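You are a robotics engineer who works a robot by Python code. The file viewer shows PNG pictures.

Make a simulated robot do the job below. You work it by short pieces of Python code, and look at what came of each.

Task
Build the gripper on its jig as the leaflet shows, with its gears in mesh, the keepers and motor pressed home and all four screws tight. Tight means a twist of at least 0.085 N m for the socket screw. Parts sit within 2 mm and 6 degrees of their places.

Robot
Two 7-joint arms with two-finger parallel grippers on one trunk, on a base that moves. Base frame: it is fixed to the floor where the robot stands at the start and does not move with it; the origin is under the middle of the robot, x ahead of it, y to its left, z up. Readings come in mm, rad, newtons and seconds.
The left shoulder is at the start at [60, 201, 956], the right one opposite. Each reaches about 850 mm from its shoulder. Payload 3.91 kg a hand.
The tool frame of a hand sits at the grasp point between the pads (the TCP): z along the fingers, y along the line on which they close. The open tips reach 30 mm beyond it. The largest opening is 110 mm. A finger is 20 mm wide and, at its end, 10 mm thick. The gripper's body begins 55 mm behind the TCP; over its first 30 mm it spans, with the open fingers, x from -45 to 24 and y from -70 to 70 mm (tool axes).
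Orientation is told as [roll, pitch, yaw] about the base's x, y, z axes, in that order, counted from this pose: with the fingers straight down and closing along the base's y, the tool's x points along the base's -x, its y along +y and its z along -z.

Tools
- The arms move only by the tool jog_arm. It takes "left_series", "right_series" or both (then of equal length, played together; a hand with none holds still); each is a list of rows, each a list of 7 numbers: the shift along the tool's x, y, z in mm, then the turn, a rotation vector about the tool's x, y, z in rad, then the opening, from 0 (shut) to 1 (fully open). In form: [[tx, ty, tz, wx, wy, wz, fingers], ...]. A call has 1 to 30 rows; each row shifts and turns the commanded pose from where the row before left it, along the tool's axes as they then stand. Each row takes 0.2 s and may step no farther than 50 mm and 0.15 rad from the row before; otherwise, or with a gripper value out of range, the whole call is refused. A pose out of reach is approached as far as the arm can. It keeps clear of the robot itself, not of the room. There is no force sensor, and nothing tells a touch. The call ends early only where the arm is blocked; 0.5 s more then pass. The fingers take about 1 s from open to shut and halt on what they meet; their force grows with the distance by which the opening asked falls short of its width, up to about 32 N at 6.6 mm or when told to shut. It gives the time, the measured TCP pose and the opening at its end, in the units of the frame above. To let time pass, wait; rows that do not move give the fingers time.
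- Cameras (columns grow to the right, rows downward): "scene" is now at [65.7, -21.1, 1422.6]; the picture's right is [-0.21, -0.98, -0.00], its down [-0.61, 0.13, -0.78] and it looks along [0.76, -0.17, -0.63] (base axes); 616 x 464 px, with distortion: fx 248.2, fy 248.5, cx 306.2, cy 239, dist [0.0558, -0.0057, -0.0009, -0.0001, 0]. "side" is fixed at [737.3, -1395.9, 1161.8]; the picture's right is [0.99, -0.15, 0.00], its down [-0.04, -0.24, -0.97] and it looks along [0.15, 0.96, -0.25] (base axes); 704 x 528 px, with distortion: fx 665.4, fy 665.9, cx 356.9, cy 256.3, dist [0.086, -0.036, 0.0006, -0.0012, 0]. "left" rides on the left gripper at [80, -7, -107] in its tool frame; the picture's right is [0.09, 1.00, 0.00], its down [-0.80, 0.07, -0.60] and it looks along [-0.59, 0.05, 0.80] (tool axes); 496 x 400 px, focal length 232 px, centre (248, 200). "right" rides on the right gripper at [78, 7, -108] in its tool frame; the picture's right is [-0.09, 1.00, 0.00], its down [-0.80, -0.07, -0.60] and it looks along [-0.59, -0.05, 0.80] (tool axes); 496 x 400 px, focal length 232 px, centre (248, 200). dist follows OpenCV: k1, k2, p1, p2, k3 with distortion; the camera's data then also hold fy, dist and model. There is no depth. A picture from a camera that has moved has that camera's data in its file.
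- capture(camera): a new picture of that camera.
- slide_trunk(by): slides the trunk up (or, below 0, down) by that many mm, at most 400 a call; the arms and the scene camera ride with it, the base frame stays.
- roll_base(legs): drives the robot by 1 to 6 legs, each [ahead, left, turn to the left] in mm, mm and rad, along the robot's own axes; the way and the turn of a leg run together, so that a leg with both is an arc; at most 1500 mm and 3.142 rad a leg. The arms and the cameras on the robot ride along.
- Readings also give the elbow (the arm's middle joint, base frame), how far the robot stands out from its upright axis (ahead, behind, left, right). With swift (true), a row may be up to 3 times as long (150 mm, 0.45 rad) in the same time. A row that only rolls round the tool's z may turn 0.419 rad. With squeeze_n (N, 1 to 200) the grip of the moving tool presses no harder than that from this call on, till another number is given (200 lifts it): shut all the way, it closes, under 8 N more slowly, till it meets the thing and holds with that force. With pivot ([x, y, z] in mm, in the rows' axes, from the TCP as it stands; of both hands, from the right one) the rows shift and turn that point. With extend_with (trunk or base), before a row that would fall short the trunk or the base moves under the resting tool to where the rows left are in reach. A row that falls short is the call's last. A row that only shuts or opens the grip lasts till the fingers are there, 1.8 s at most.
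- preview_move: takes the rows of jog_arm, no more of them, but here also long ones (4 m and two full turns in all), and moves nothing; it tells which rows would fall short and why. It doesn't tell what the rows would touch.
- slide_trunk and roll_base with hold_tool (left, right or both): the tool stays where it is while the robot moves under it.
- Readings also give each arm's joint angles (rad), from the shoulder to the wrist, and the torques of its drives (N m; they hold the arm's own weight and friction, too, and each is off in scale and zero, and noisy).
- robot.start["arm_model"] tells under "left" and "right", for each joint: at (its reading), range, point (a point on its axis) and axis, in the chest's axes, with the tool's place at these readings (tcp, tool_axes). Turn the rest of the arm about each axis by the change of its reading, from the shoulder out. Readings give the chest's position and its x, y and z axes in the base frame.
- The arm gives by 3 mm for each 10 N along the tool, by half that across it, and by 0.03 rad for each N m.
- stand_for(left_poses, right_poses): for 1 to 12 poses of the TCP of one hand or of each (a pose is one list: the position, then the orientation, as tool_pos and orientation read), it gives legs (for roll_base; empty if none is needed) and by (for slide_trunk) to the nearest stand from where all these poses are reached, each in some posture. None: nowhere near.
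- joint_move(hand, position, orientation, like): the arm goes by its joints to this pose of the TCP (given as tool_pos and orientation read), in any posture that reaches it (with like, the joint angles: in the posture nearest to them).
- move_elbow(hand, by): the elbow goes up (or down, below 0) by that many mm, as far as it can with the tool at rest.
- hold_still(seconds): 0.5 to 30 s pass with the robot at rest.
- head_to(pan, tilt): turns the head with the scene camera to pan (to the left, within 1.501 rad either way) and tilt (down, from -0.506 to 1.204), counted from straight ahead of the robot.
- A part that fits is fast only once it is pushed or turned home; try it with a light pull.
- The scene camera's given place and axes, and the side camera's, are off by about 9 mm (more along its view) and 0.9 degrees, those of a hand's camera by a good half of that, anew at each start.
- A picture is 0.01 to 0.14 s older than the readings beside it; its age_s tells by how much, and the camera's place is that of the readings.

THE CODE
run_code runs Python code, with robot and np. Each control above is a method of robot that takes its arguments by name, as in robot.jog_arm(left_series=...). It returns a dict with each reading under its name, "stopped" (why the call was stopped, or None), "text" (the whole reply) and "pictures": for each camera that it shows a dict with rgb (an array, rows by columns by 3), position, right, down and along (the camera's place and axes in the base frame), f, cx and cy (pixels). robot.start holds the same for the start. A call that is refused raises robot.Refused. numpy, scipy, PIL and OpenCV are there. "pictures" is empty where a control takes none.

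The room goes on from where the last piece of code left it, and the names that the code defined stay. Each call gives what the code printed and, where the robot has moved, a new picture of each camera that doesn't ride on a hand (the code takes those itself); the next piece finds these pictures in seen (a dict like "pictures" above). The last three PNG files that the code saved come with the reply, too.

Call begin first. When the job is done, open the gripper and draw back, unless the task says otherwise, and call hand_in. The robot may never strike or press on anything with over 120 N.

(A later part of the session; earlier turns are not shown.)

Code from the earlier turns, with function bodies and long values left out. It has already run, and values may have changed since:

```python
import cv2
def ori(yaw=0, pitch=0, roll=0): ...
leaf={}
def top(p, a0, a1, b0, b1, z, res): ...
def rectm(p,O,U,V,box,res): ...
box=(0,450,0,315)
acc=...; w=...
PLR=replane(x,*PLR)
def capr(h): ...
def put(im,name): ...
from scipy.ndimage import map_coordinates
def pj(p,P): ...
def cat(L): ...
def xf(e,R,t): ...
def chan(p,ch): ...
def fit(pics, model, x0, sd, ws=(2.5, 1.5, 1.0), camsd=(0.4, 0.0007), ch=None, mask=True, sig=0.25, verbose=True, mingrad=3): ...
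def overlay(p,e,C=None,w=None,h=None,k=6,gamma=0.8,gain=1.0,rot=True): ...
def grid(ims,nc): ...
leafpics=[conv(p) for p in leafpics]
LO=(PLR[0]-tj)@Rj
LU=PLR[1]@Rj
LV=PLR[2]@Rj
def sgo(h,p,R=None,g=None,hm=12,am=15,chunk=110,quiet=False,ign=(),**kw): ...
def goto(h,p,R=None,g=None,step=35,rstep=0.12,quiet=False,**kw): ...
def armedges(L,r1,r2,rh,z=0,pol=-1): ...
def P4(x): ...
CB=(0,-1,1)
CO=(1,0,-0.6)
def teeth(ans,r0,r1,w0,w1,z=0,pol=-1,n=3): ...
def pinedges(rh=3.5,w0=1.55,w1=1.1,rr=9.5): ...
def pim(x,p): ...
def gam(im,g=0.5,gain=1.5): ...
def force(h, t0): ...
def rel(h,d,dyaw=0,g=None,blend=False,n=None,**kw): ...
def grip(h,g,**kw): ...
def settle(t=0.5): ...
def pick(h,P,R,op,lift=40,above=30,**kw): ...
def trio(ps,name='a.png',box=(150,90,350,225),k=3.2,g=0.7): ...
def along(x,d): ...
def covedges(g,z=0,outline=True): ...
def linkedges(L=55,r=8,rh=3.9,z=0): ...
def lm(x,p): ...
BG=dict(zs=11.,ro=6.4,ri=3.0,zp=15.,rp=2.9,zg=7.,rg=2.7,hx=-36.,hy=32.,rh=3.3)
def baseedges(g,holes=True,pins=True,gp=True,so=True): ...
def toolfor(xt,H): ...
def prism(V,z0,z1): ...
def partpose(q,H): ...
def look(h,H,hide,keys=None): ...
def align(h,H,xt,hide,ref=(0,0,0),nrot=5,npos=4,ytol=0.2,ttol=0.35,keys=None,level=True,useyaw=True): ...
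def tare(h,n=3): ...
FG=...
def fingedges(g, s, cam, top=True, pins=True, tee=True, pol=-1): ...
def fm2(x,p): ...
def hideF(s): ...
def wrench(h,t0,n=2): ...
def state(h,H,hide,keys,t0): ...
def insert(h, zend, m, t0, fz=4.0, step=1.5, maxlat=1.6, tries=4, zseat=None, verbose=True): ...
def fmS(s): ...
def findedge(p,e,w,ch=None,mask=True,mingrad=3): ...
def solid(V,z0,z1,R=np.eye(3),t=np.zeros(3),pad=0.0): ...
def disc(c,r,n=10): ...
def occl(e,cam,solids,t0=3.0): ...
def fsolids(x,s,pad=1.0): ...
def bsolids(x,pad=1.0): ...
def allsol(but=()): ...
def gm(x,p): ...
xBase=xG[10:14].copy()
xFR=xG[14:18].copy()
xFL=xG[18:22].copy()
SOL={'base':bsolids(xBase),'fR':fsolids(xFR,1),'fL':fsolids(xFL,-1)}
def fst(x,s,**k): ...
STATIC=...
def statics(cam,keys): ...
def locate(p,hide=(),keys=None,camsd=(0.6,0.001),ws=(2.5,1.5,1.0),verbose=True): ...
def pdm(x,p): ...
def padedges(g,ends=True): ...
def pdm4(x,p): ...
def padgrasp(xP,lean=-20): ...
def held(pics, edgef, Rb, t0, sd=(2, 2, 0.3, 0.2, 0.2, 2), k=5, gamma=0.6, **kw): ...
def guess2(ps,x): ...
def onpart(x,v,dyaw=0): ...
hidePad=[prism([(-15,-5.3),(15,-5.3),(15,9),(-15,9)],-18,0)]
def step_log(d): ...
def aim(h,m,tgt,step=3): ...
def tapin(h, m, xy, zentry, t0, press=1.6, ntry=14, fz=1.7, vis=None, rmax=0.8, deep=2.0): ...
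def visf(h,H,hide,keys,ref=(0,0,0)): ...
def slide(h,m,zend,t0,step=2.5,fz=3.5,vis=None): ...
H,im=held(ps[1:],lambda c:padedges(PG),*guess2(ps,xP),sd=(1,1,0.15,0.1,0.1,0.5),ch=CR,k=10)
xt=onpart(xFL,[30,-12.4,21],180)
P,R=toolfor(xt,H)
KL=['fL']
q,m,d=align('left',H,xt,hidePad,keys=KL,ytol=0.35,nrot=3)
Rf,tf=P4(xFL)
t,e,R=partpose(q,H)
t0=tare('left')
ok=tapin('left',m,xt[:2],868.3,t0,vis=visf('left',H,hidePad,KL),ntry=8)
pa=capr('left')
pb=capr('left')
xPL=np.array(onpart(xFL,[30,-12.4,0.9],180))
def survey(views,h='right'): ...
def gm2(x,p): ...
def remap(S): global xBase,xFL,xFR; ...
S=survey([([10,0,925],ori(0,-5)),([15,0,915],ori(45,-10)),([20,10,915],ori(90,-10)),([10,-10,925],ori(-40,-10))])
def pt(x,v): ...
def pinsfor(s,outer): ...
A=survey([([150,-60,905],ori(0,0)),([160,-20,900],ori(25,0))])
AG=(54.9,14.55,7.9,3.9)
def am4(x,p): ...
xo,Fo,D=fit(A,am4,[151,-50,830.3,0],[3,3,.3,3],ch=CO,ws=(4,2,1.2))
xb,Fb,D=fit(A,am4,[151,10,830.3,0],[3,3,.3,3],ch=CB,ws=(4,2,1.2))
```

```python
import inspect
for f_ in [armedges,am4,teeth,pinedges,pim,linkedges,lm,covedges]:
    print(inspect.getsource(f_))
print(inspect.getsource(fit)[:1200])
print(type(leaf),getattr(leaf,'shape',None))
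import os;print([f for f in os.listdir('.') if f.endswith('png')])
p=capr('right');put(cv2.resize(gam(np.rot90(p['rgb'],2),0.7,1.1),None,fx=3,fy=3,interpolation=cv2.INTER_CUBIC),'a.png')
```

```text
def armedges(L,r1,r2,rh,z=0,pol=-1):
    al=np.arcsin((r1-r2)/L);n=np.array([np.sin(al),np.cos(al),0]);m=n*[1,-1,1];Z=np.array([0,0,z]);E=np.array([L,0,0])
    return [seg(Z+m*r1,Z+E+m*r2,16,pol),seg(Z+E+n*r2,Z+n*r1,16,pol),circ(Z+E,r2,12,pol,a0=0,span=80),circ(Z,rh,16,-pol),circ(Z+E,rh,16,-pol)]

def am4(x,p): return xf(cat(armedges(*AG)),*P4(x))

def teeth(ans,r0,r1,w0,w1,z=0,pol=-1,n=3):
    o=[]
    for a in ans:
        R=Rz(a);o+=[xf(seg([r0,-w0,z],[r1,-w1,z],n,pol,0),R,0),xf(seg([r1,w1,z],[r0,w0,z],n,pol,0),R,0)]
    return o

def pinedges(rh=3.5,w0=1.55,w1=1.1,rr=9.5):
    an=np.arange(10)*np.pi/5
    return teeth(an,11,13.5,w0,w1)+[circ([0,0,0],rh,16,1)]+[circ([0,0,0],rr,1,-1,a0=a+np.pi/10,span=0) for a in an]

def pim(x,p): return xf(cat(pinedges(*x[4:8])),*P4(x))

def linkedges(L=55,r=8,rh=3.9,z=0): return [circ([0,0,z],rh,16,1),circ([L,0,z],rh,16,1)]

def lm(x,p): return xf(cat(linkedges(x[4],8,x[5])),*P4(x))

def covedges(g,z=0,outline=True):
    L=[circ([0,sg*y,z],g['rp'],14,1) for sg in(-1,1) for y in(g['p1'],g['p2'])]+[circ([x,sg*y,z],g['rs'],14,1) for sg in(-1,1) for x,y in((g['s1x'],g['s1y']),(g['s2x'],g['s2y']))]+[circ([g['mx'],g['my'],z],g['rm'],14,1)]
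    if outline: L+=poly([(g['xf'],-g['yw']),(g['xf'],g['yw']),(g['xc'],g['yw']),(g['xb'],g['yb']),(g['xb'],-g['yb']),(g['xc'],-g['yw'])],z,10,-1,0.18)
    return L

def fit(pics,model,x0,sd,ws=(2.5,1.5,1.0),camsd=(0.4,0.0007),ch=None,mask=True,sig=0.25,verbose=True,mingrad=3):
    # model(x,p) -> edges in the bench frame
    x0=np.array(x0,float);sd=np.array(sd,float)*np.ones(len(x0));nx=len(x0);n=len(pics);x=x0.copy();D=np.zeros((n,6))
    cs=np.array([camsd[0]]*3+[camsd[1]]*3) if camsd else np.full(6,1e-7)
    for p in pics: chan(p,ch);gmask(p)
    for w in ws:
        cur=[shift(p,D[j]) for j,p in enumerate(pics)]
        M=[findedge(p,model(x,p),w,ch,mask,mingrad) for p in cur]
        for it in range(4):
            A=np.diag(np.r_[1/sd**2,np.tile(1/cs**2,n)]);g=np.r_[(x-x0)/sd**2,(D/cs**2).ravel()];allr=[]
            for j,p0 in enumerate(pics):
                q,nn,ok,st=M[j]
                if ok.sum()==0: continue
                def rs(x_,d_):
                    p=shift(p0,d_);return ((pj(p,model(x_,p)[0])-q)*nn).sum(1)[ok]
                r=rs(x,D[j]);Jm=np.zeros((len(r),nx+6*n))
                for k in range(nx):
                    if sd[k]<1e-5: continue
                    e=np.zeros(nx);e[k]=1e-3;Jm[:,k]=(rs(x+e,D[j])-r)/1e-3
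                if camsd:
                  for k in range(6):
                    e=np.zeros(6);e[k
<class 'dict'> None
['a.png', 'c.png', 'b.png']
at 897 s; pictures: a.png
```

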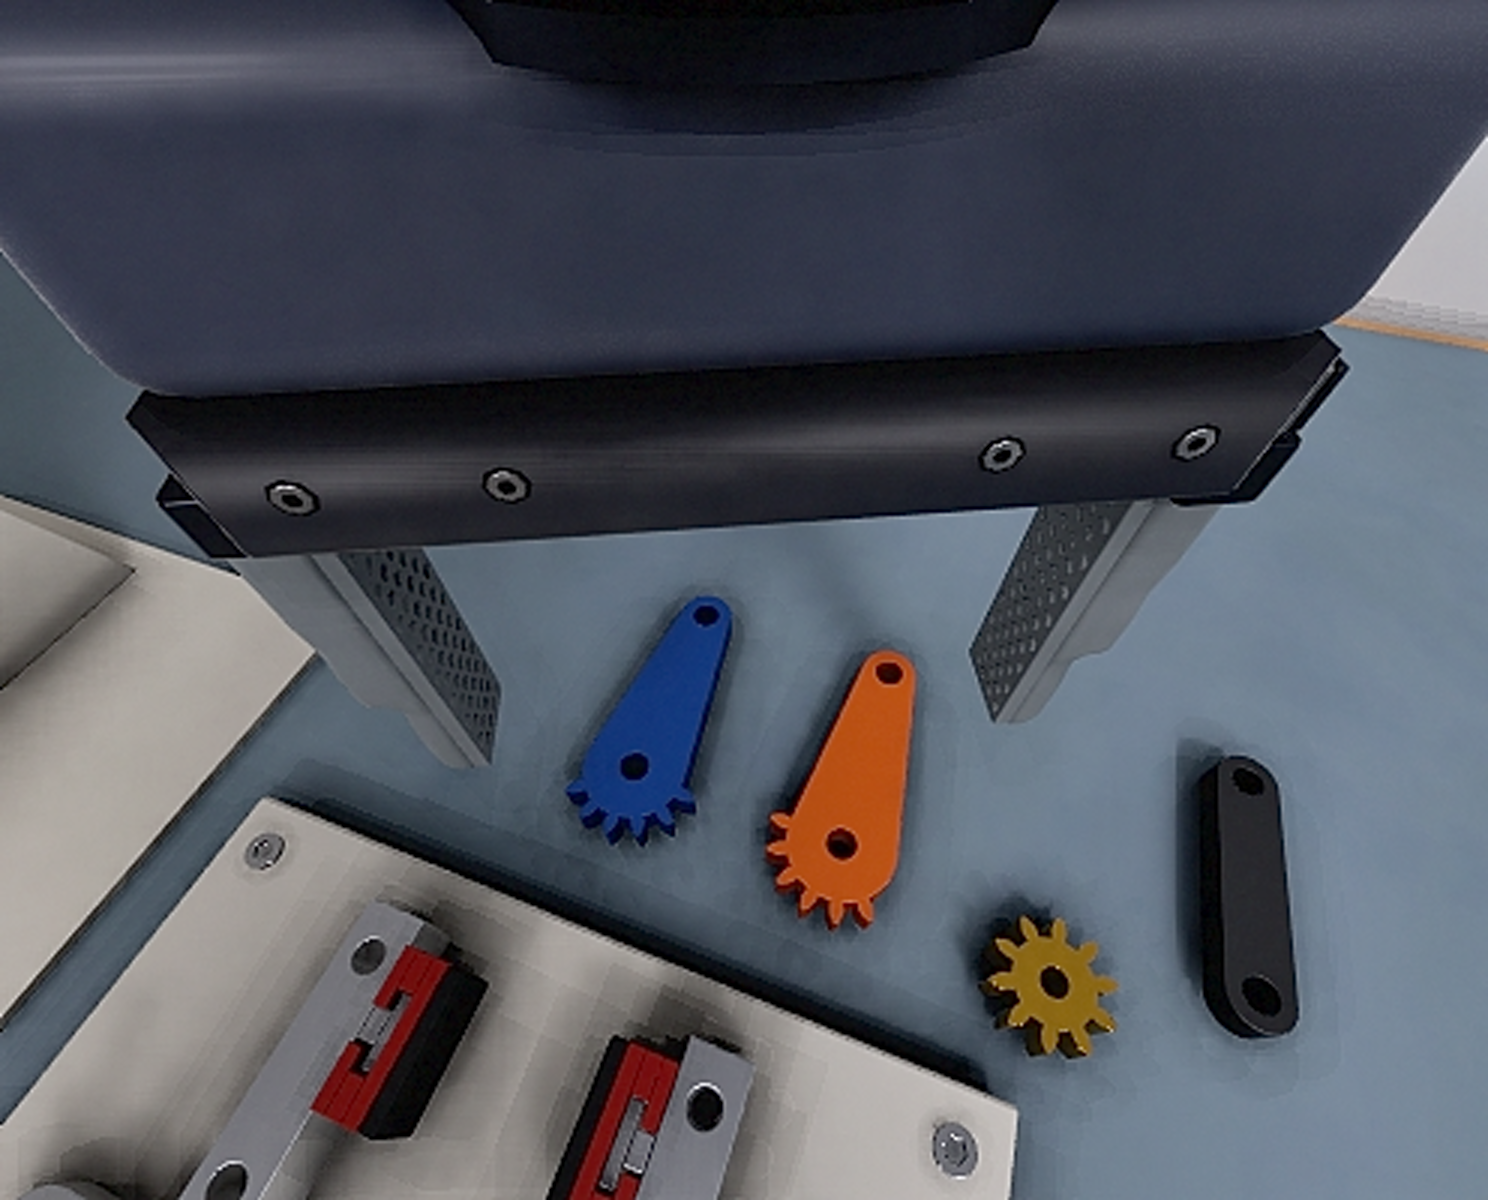

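```python
p=leafpics[0];print({k:(v if np.size(v)<4 else np.shape(v)) for k,v in p.items() if not k.startswith('_')})
print(acc.dtype,acc.max(),type(w),getattr(w,'shape',None))
try:
    A_=np.zeros((int(315*4),int(450*4),3));W_=np.zeros(A_.shape[:2])
    for p in leafpics:
        I,M=rectm(p,PLR[0] if False else LO,LU,LV,box,4)
        d_=np.linalg.norm(p['position']-(LO+LU*225+LV*150))
        A_+=I*M[...,None];W_+=M
    put((A_/np.maximum(W_,1)[...,None]).astype(np.uint8),'b.png')
except Exception as e: print(e)
im=acc/np.maximum(acc.max(2,keepdims=True),1e-6)
im=np.clip(acc/ (cv2.dilate(cv2.GaussianBlur(acc.mean(2).astype(np.float32),(0,0),2),np.ones((41,41)))[...,None]+1e-6)*240,0,255).astype(np.uint8)
put(im,'a.png')
```

```text
{'position': array([-172.386,  338.705, 1072.013]), 'right': array([0.053, 0.997, 0.063]), 'down': array([ 0.153, -0.07 ,  0.986]), 'along': array([ 0.987, -0.043, -0.156]), 'f': 232.1, 'cx': 247.5, 'cy': 199.5, 'age_s': 0.022, 'rgb': (400, 496, 3), 'cam': 'right', 'tp': array([ -38.581,  332.729, 1044.9  ]), 'tR': (3, 3), 'w': 110.1, 'q': (7,), 'id': 32, 'raw': {'position': array([-170.939,  340.638, 1066.6  ]), 'right': array([0.056, 0.996, 0.063]), 'down': array([ 0.153, -0.071,  0.986]), 'along': array([ 0.987, -0.046, -0.157]), 'f': 232.1, 'cx': 248.0, 'cy': 200.0, 'age_s': 0.022, 'rgb': array([[[43, 41, 37],
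        [40, 39, 36],
        [39, 38, 34],
        ...,
        [41, 50, 60],
        [41, 51, 61],
        [40, 51, 60]],

       [[41, 38, 35],
        [41, 38, 35],
        [40, 38, 35],
        ...,
        [42, 51, 62],
        [41, 51, 62],
        [40, 52, 62]],

       [[41, 37, 34],
        [44, 41, 38],
        [44, 42, 38],
        ...,
        [41, 51, 62],
        [42, 53, 63],
        [42, 53, 63]],

       ...,

       [[45, 47, 59],
        [53, 54, 67],
        [52, 54, 66],
        ...,
        [32, 34, 46],
        [31, 33, 46],
        [31, 33, 45]],

       [[53, 55, 67],
        [48, 50, 62],
        [56, 59, 70],
        ...,
        [33, 35, 48],
        [34, 36, 49],
        [31, 34, 45]],

       [[53, 56, 67],
        [58, 61, 72],
        [56, 59, 70],
        ...,
        [30, 32, 45],
        [30, 33, 44],
        [33, 35, 46]]], shape=(400, 496, 3), dtype=uint8), 'cam': 'right', 'tp': array([ -38.581,  332.729, 1044.9  ]), 'tR': array([[-0.712, -0.006,  0.702],
       [-0.004,  1.   ,  0.004],
       [-0.702,  0.   , -0.712]]), 'w': 110.1, 'q': [-0.264, 0.197, 0.042, 1.967, -1.124, 0.524, 1.045], 'id': 32}, 'ftp': array([ -39.04 ,  333.499, 1044.588]), 'ftR': (3, 3)}
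float64 0.09278776000652779 <class 'numpy.ndarray'> (1106, 1551, 1)
at 897 s; pictures: b.png, a.png
```

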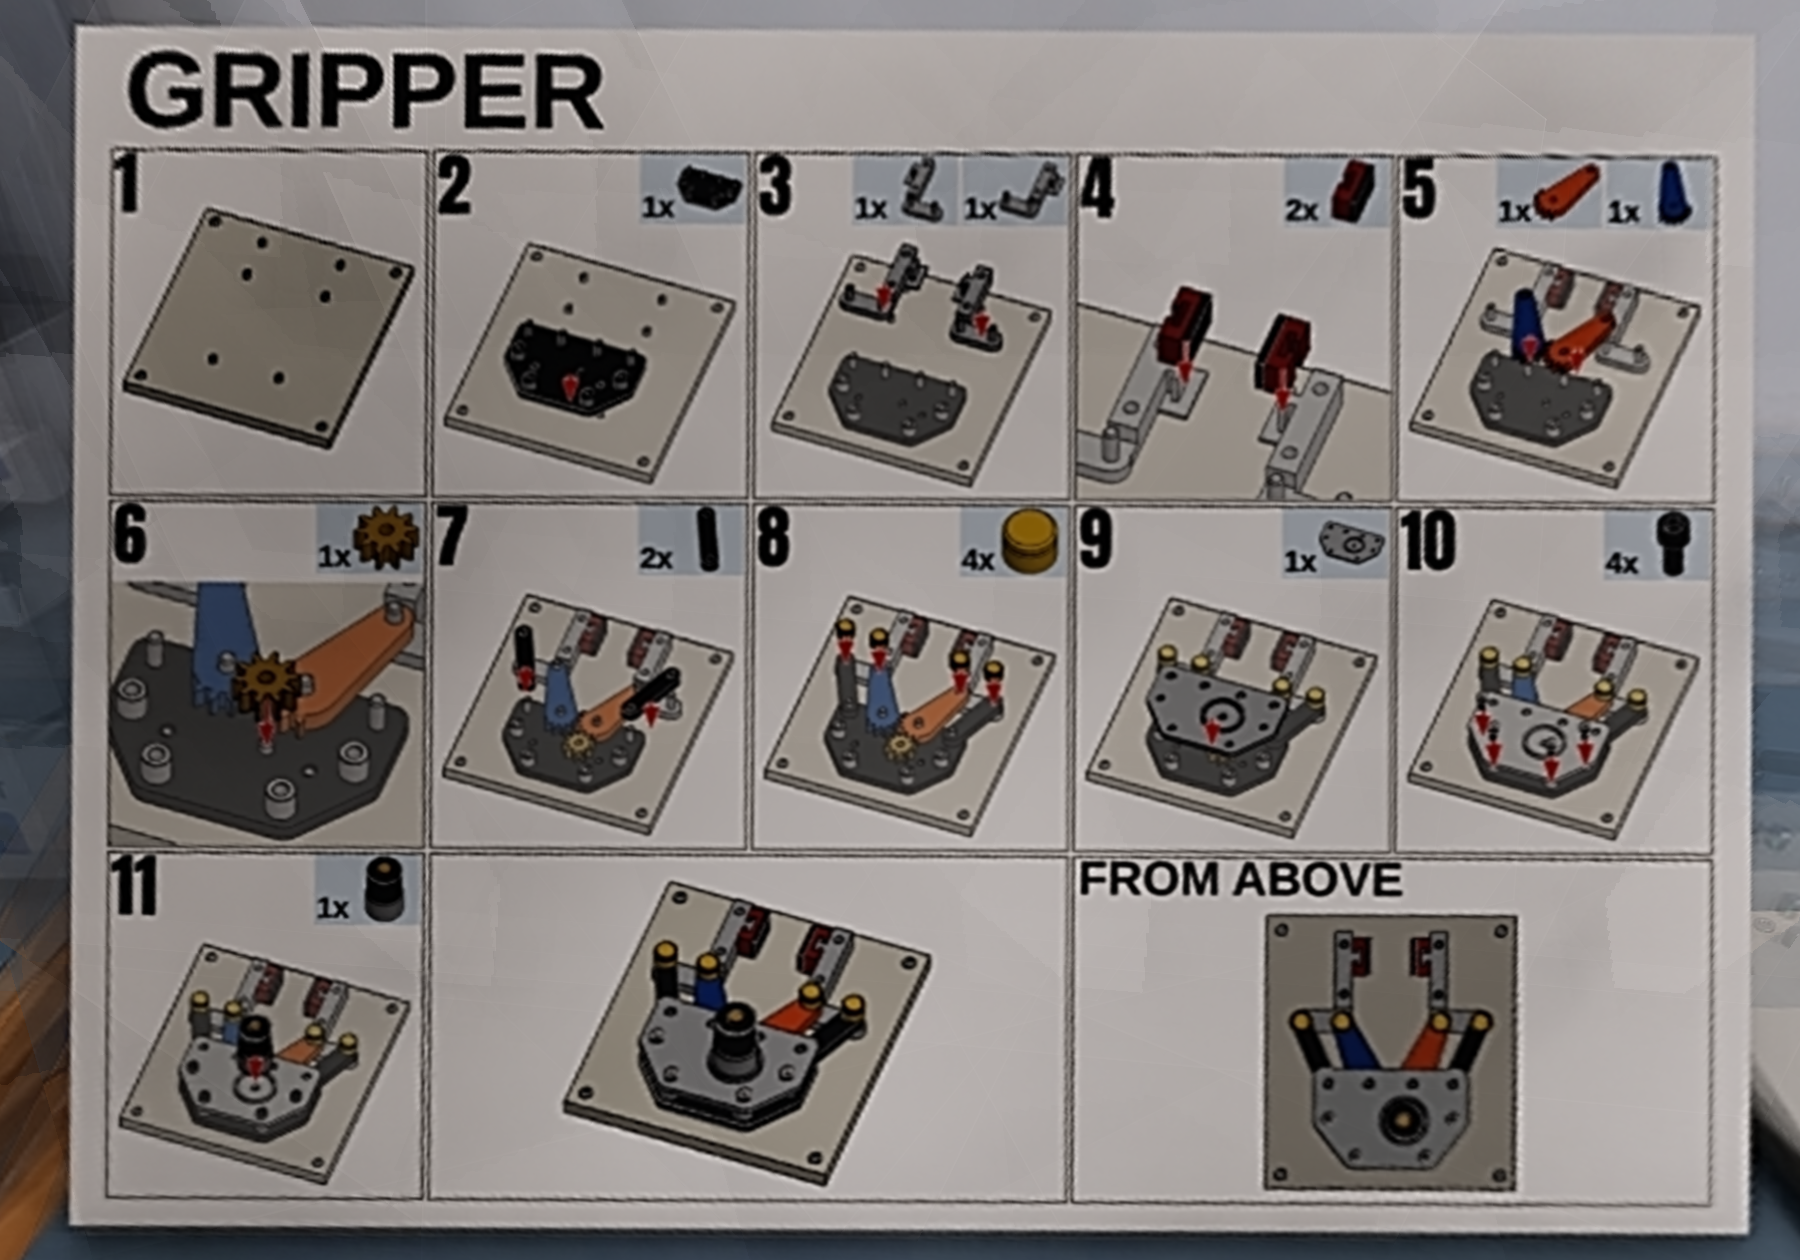

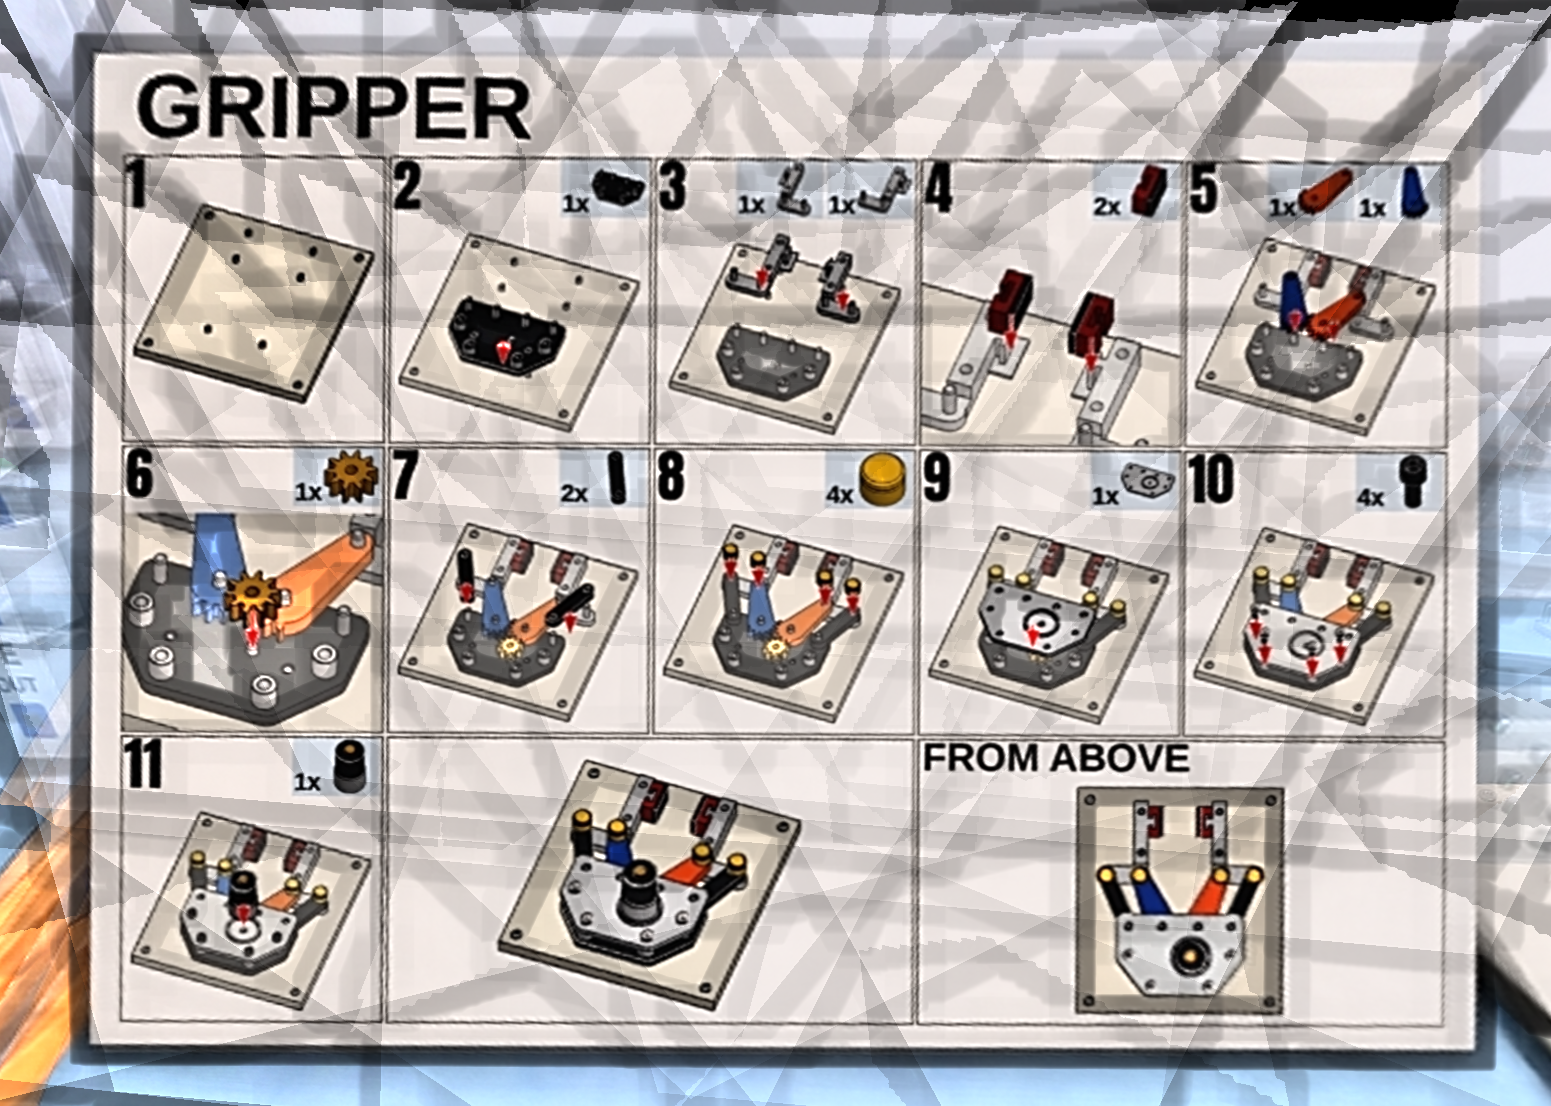

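```python
p=capr('right')
x,(q,),D=fit([p],lambda x,p:cat([am4([*xo],p),am4([*xb],p)]),[0.],[1e-6],camsd=(0.6,0.001),ch=None);print(D.round(3))
def toothan(q,x,ch,r=17.0):
    an=np.radians(np.arange(0,360,0.5));R,t=P4(x);P=np.c_[r*np.cos(an),r*np.sin(an),0*an]@R.T+t
    uv=pj(q,P);v=map_coordinates(chan(q,ch),[uv[:,1],uv[:,0]],order=3,prefilter=False)
    from scipy.signal import find_peaks
    from scipy.ndimage import gaussian_filter1d
    v=gaussian_filter1d(v,3,mode='wrap');k,_=find_peaks(v,prominence=6);return np.degrees(an[k])
for nm,x,ch in(('o',xo,CO),('b',xb,CB)):
    for r in(16.5,18): print(nm,r,toothan(q,x,ch,r))
im=top(q,110,220,-125,40,830.1,8);put(gam(im,0.7,1.2),'a.png')
```

```text
fit n 143 med 0.108 inl 0.94 
 x [0.] 
 sd [0.]
[[ 0.129  0.033  0.479  0.    -0.    -0.   ]]
o 16.5 [ 87.5 114.  139.5 165.  191.  216. ]
o 18 [ 88.  113.5 139.5 165.5 190.5 216. ]
b 16.5 [130.5 156.  182.  208.  233.5 259. ]
b 18 [131.  156.5 182.  208.  233.5 259. ]
at 897 s; pictures: a.png
```

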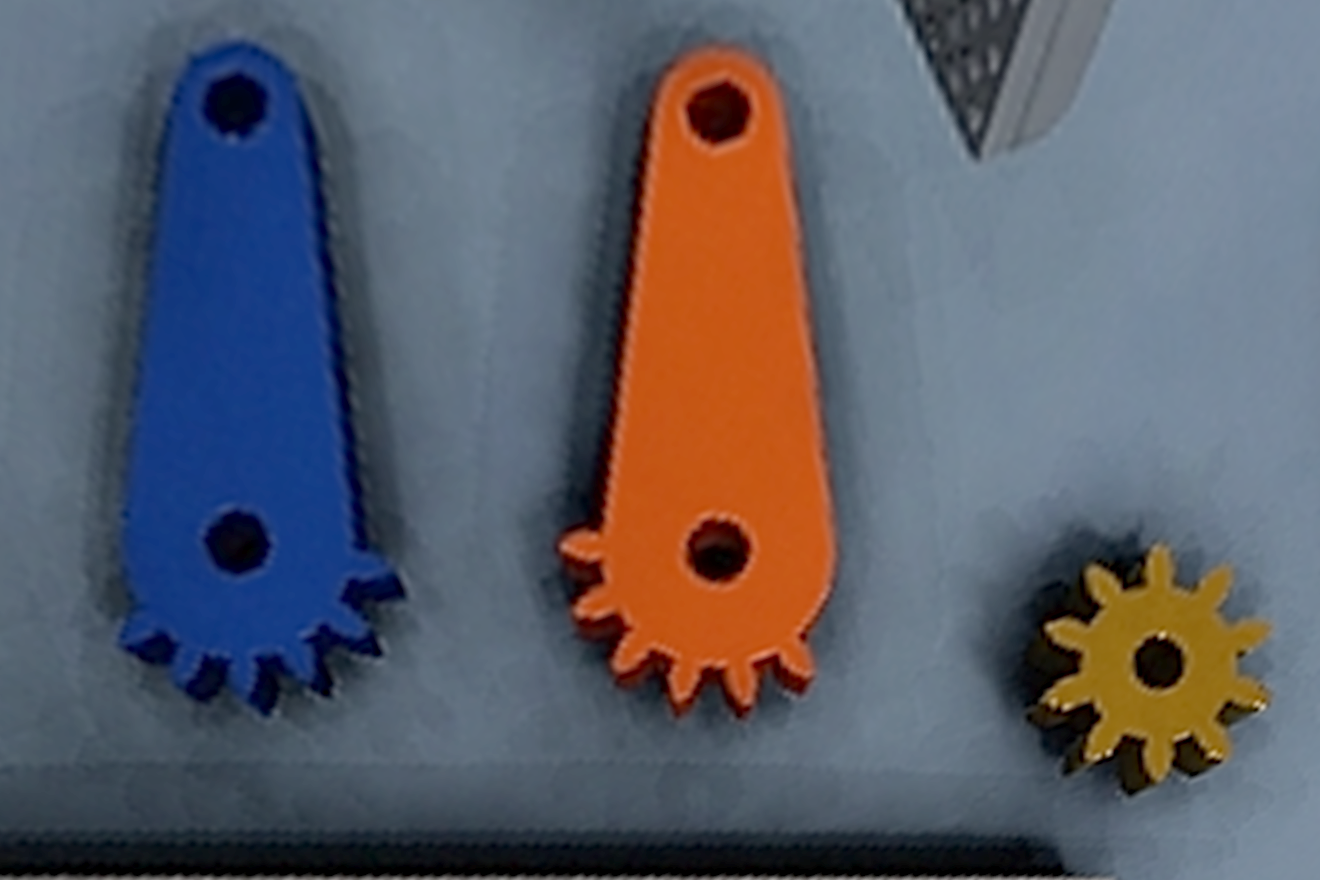

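```python
TO=np.radians(88+np.arange(6)*360/14);TB=np.radians(130.7+np.arange(6)*360/14)
def armE(s): return armedges(*AG)+teeth(TO if s>0 else TB,15.5,18,1.7,1.25)
P=[*along(xo,26),851.5]
ps=pick('right',P,ori(xo[3]),45,lift=45)
trio(ps,box=(150,60,350,235))
H0=guess2(ps,xo);print(H0[1].round(2))
H,im=held([ps[2]],lambda c:armE(1),H0[0],H0[1],sd=(1.5,1.5,0.3,0.5,0.5,2),ch=CO);put(im,'b.png');print(H[1].round(2))
```

```text
width 24.0 f [ 0.2  0.5 -0.7] dev [-0.1 -0.  -0.6]
 arm {} hand {} elbow [ -79. -196. 1173.] chest z 1045.9
lifted, width 24.0
[26.27  0.46 20.92]
fit n 95 med 0.249 inl 0.68 
 x [-0.14 -0.35  0.06  0.82  0.09  0.56] 
 sd [0.11 0.03 0.26 0.39 0.18 0.05]
[26.41  0.1  20.86]
at 904 s; pictures: scene, side, a.png, b.png
```

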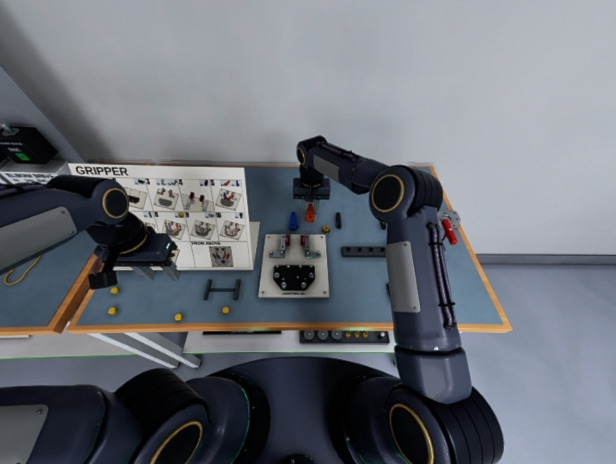

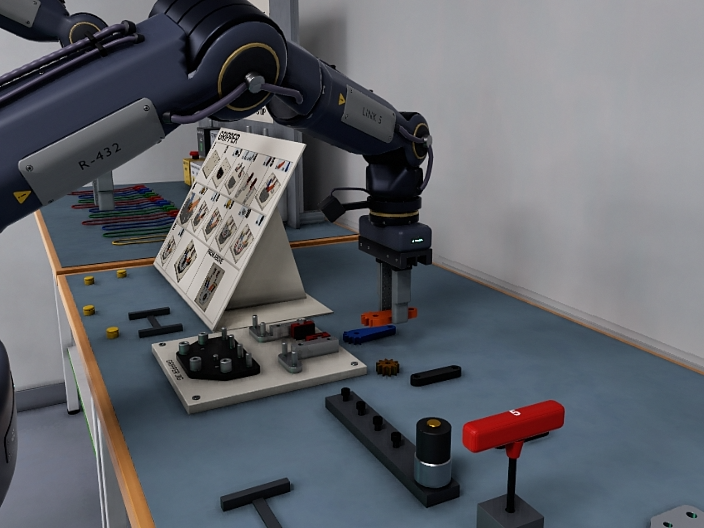

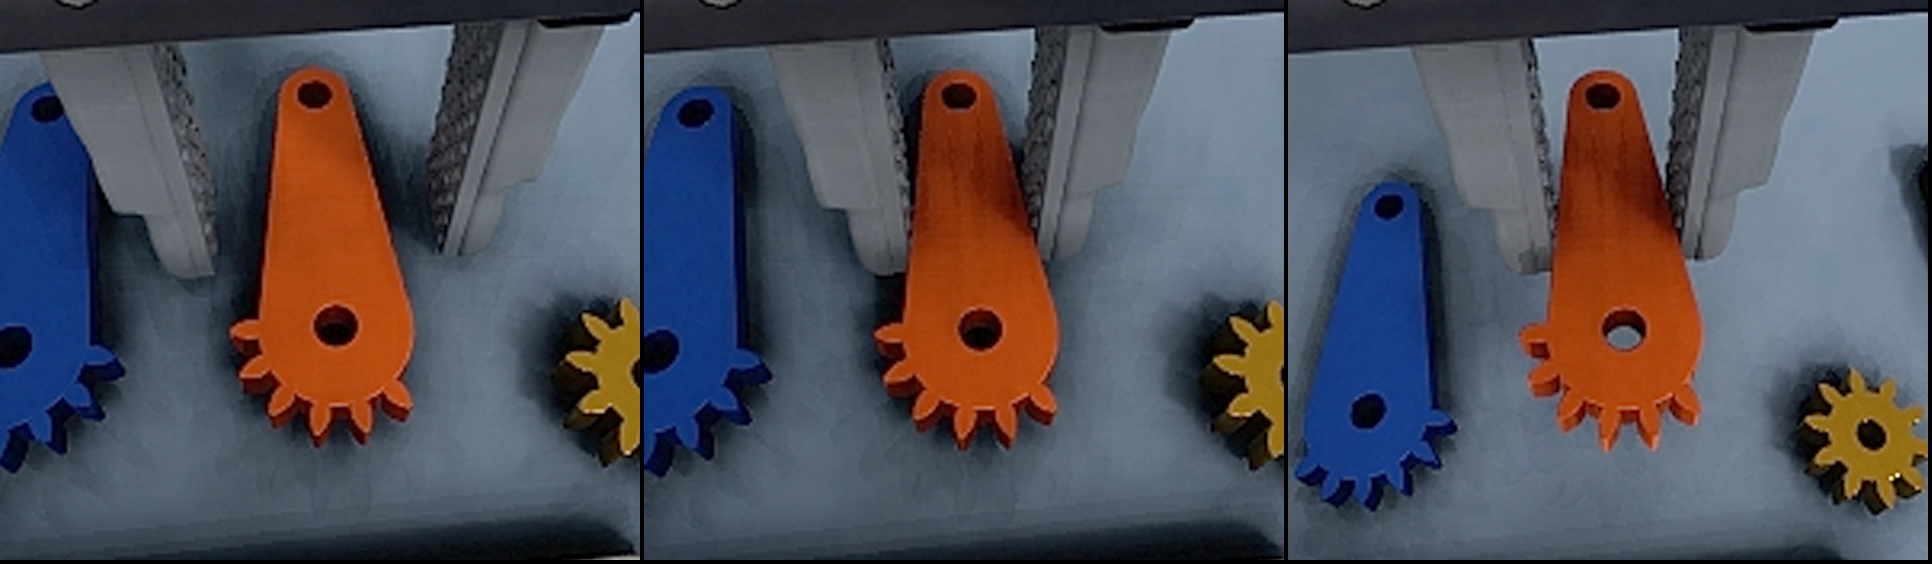

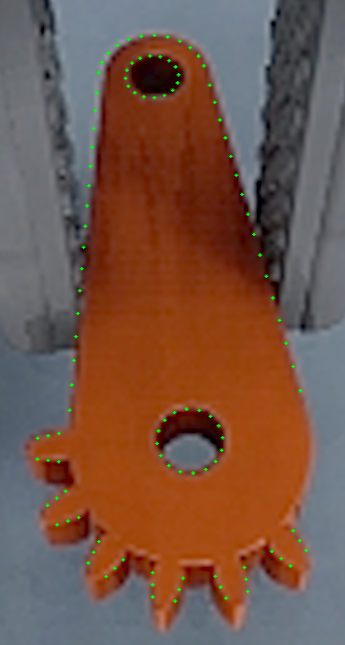

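```python
A,Bq,L=pinsfor(1,False);yw=np.degrees(np.arctan2(*(Bq-A)[1::-1]));mid=(A+Bq)/2
def armtarget(s,z,outer=False,Lp=55.0):
    A,Bq,L=pinsfor(s,outer);d=(Bq-A)[:2]/L;yw=np.degrees(np.arctan2(d[1],d[0]));o=(A+Bq)[:2]/2-d*Lp/2
    return [o[0],o[1],z,yw]
xt=armtarget(1,872);print(xt)
Pt,Rt=toolfor(xt,H)
sgo('right',Pt+[0,0,12],Rt);goto('right',Pt,Rt);settle()
p=capr('right')
def nopol(L): return [(e[0],e[1],0*e[2]) for e in L]
for ch,ef in((CO,lambda c:armE(1)),(None,lambda c:nopol(armE(1))),((1,0,0),lambda c:nopol(armE(1)))):
    Hn,im=held([ps[2],p],ef,H0[0],H0[1],sd=(1.5,1.5,0.2,0.3,0.3,2),ch=ch);print(Hn[1].round(2))
    if ch is None: H=Hn;put(im,'b.png')
hideA=[prism(disc((0,0),21,12)+[(55,-9),(63,-5),(63,5),(55,9)] if isinstance(disc((0,0),21,12),list) else np.vstack([disc((0,0),21,12),[(55,-9),(63,-5),(63,5),(55,9)]]),-10,0)]
q,t,e,R=look('right',H,hideA);print(t.round(2),e.round(2),len(q['_e'][0]))
put(overlay(q,q['_e'],k=4),'a.png')
```

```text
[np.float64(-24.755666200882796), np.float64(-17.019077178472152), 872, np.float64(-23.898854551981156)]
right p [ -0.95 -29.24 904.3 ] yaw,pitch,roll [-24.33   0.23  -0.52] w 24.0 q [-0.45, 0.799, 0.051, 1.662, -0.452, 0.909, 1.232]
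 arm {} hand {} elbow [-173. -204. 1305.] chest z 1045.8
right p [ -1.93 -28.06 893.4 ] yaw,pitch,roll [-24.22  -0.    -0.57] w 24.0 q [-0.449, 0.822, 0.044, 1.669, -0.459, 0.881, 1.237]
fit n 190 med 0.307 inl 0.61 
 x [-0.07 -0.46 -0.01  0.39  0.5   0.26] 
 sd [0.07 0.02 0.18 0.25 0.12 0.05]
[26.34 -0.   20.93]
fit n 188 med 0.156 inl 0.87 
 x [-0.11 -0.51  0.12 -0.02  0.09 -0.  ] 
 sd [0.07 0.02 0.17 0.25 0.11 0.03]
[26.37 -0.06 20.8 ]
fit n 190 med 0.137 inl 0.81 
 x [-0.12 -0.53  0.04 -0.03  0.03 -0.04] 
 sd [0.07 0.02 0.17 0.24 0.11 0.03]
[26.39 -0.07 20.87]
[-25.98 -17.84 873.04] [-24.38   0.25  -0.58] 298
at 907 s; pictures: scene, side, b.png, a.png
```

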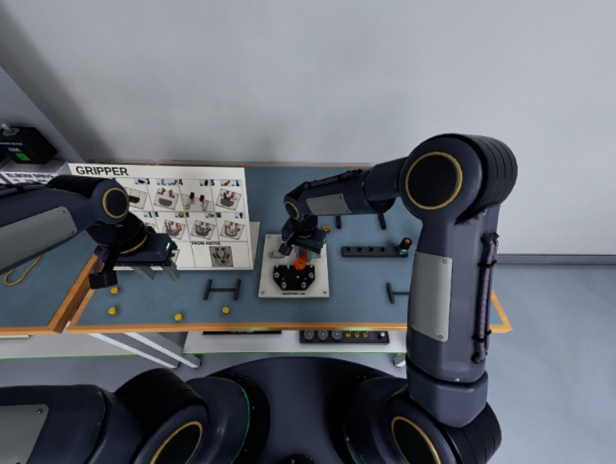

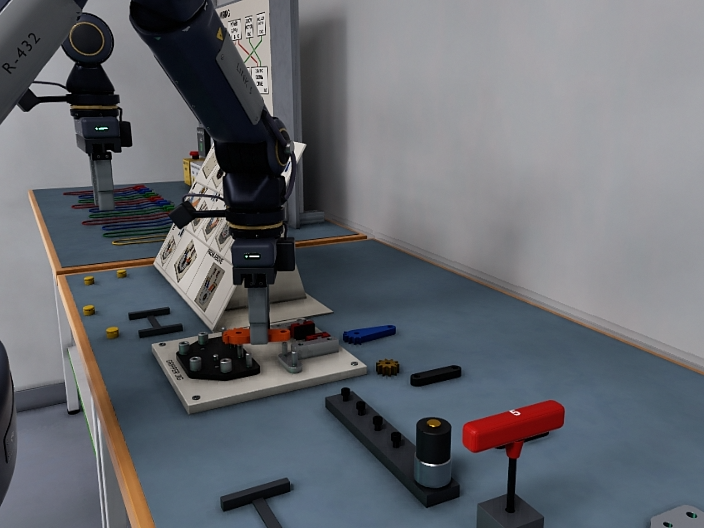

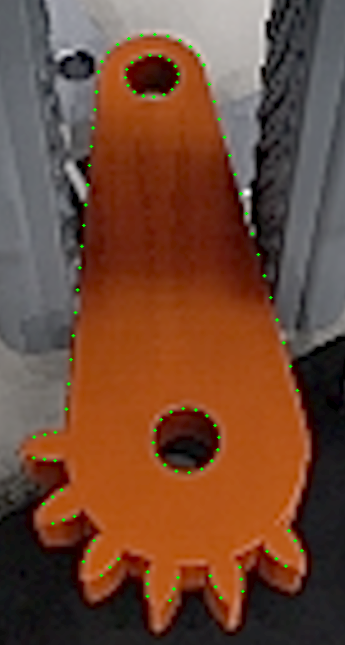

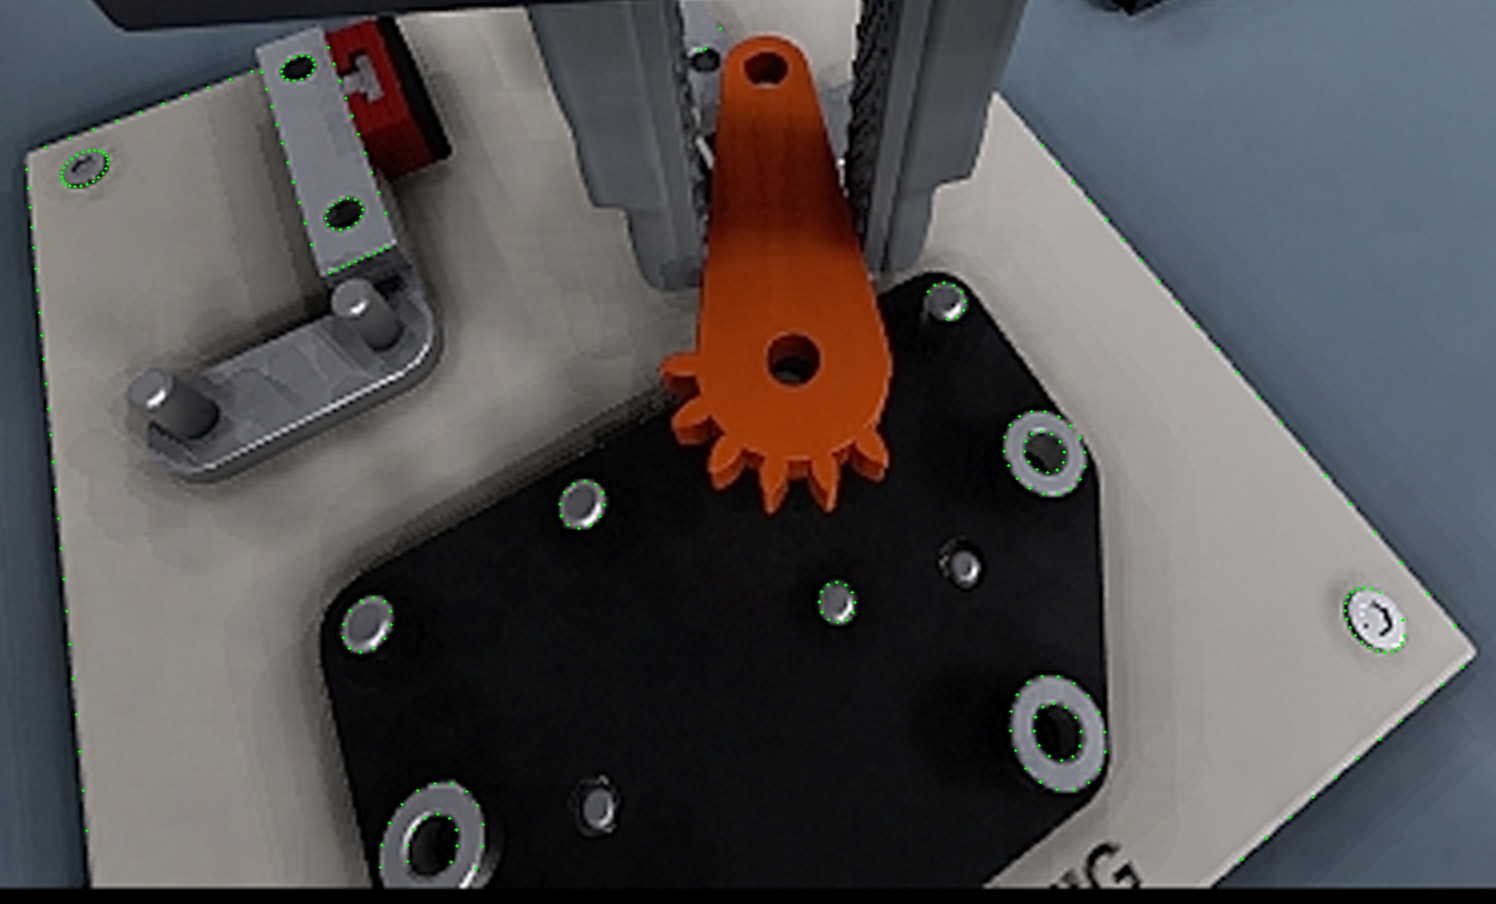

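```python
h='right';ref=(27.5,0,0);keys=None
xt=armtarget(1,871)
q,m,d=align(h,H,xt,hideA,ref=ref,ytol=0.35)
t0=tare(h);xy=pt(xt,ref[:2])[:2];vs=visf(h,H,hideA,keys,ref)
ok=tapin(h,m,xy,867.2,t0,vis=vs);print(ok)
q,t,e,R=look(h,H,hideA);print(t.round(2),e.round(2));put(overlay(q,q['_e'],k=4),'a.png')
```

```text
off [ 1.28  0.99 -1.92] yaw 0.47 tilt [ 0.27 -0.59] n 300
 off [-0.07 -0.02 -2.28] yaw -0.04 tilt [-0.41 -0.35] n 302
 off [ 0.04 -0.58 -1.57] yaw -0.03 tilt [-0.13  0.05] n 297
 mean off [-0.07 -0.01  0.04] scatter [0.35 0.34 0.17] last [-0.37 -0.04  0.21] yaw [-23.86  -0.18   0.05]
  try 0 [0. 0.] f [ 0.   0.1 -0.4] [  0.44 -28.37 865.51]
   deeper: f [ 0.2 -0.2 -0.3] [  0.22 -27.86 863.65]
True
[-24.93 -16.74 863.56] [-23.86  -0.18   0.01]
at 919 s; pictures: scene, side, a.png
```

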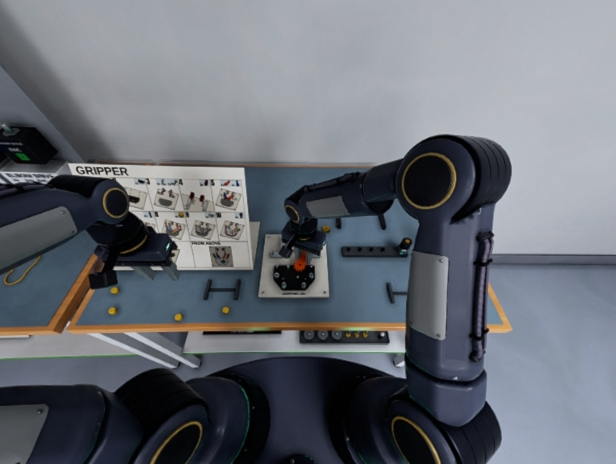

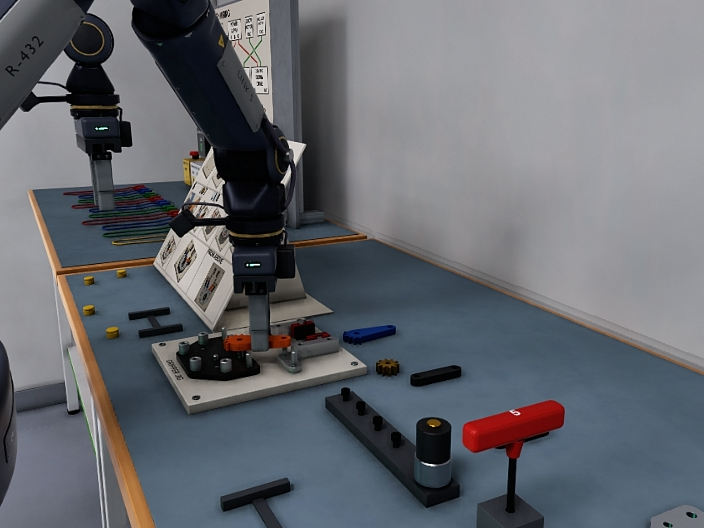

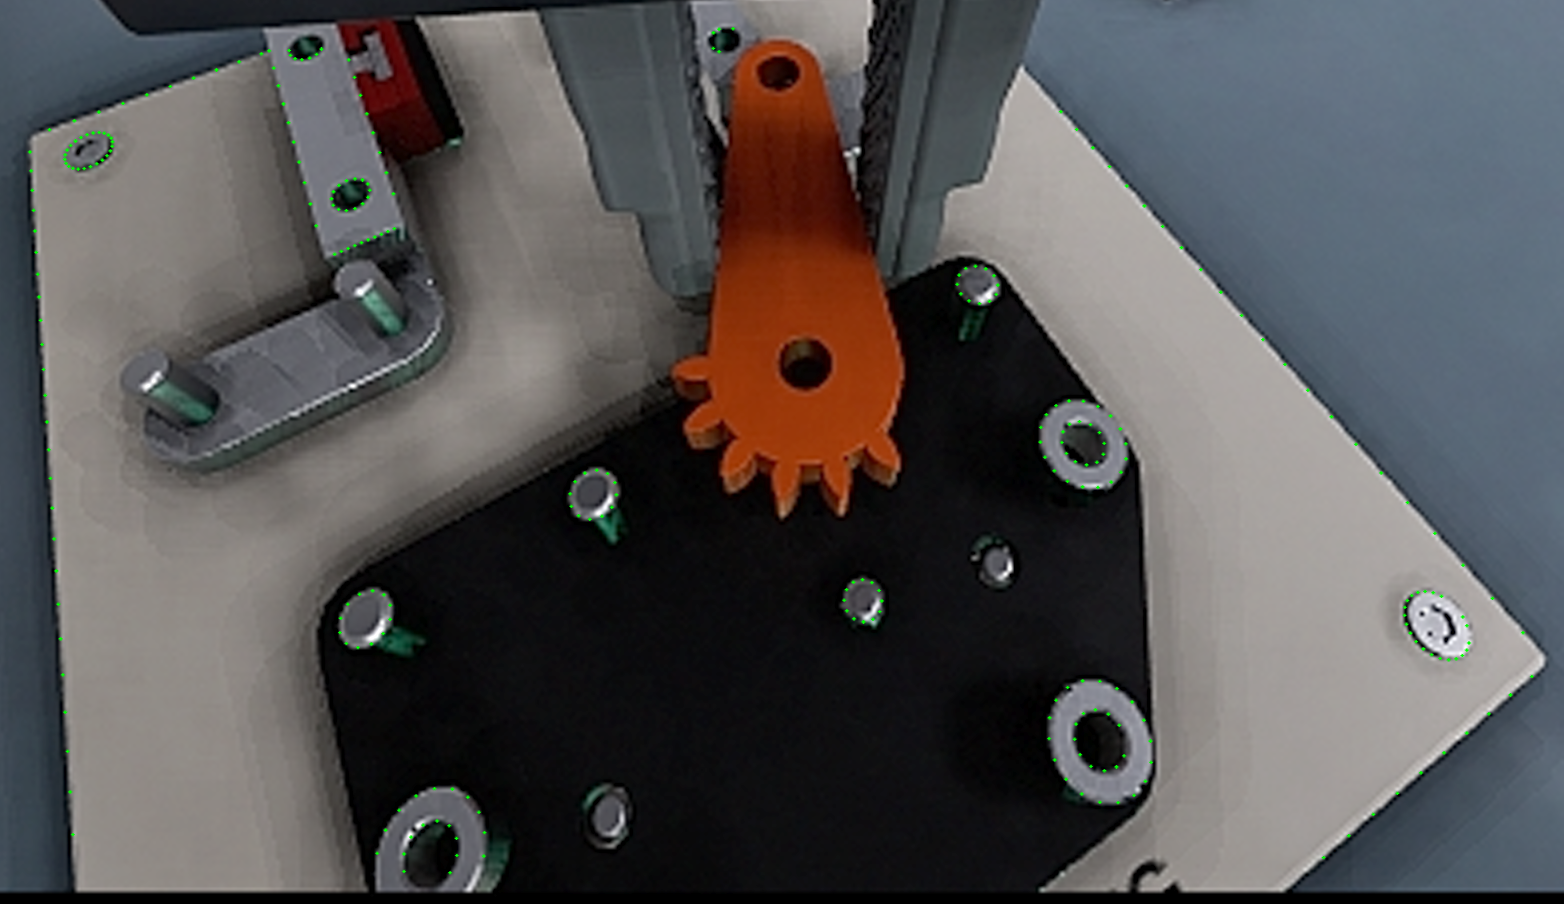

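```python
r_=slide(h,m,851.0,t0,vis=vs);print(r_)
p1=capr(h)
zt=vs()[2]
if zt<852.5:
    grip(h,29/110);settle();print('f',force(h,t0).round(1));p2=capr(h);rel(h,[0,0,35]);settle();p3=capr(h)
    trio([p1,p2,p3],box=(130,70,370,290),k=2.7)
```

```text
aim z 861.1 f [-1.6 -0.  -0.7] [  0.53 -28.43 860.66]
  aim z 858.6 f [ 0.2  0.1 -0.4] [  0.37 -28.21 858.39]
  aim z 856.1 f [ 0.1  0.  -0.1] [  0.09 -28.39 856.32]
  aim z 853.6 f [-0.9  0.3 -0.1] [  0.49 -28.08 853.59]
  aim z 851.1 f [ 0.5  0.1 -0.7] [  0.34 -28.47 851.87]
  aim z 851.0 f [ 0.3  0.1 -0.3] [  0.35 -28.44 851.88]
end
f [ 0.2  0.1 -0.4]
at 932 s; pictures: scene, side, a.png
```

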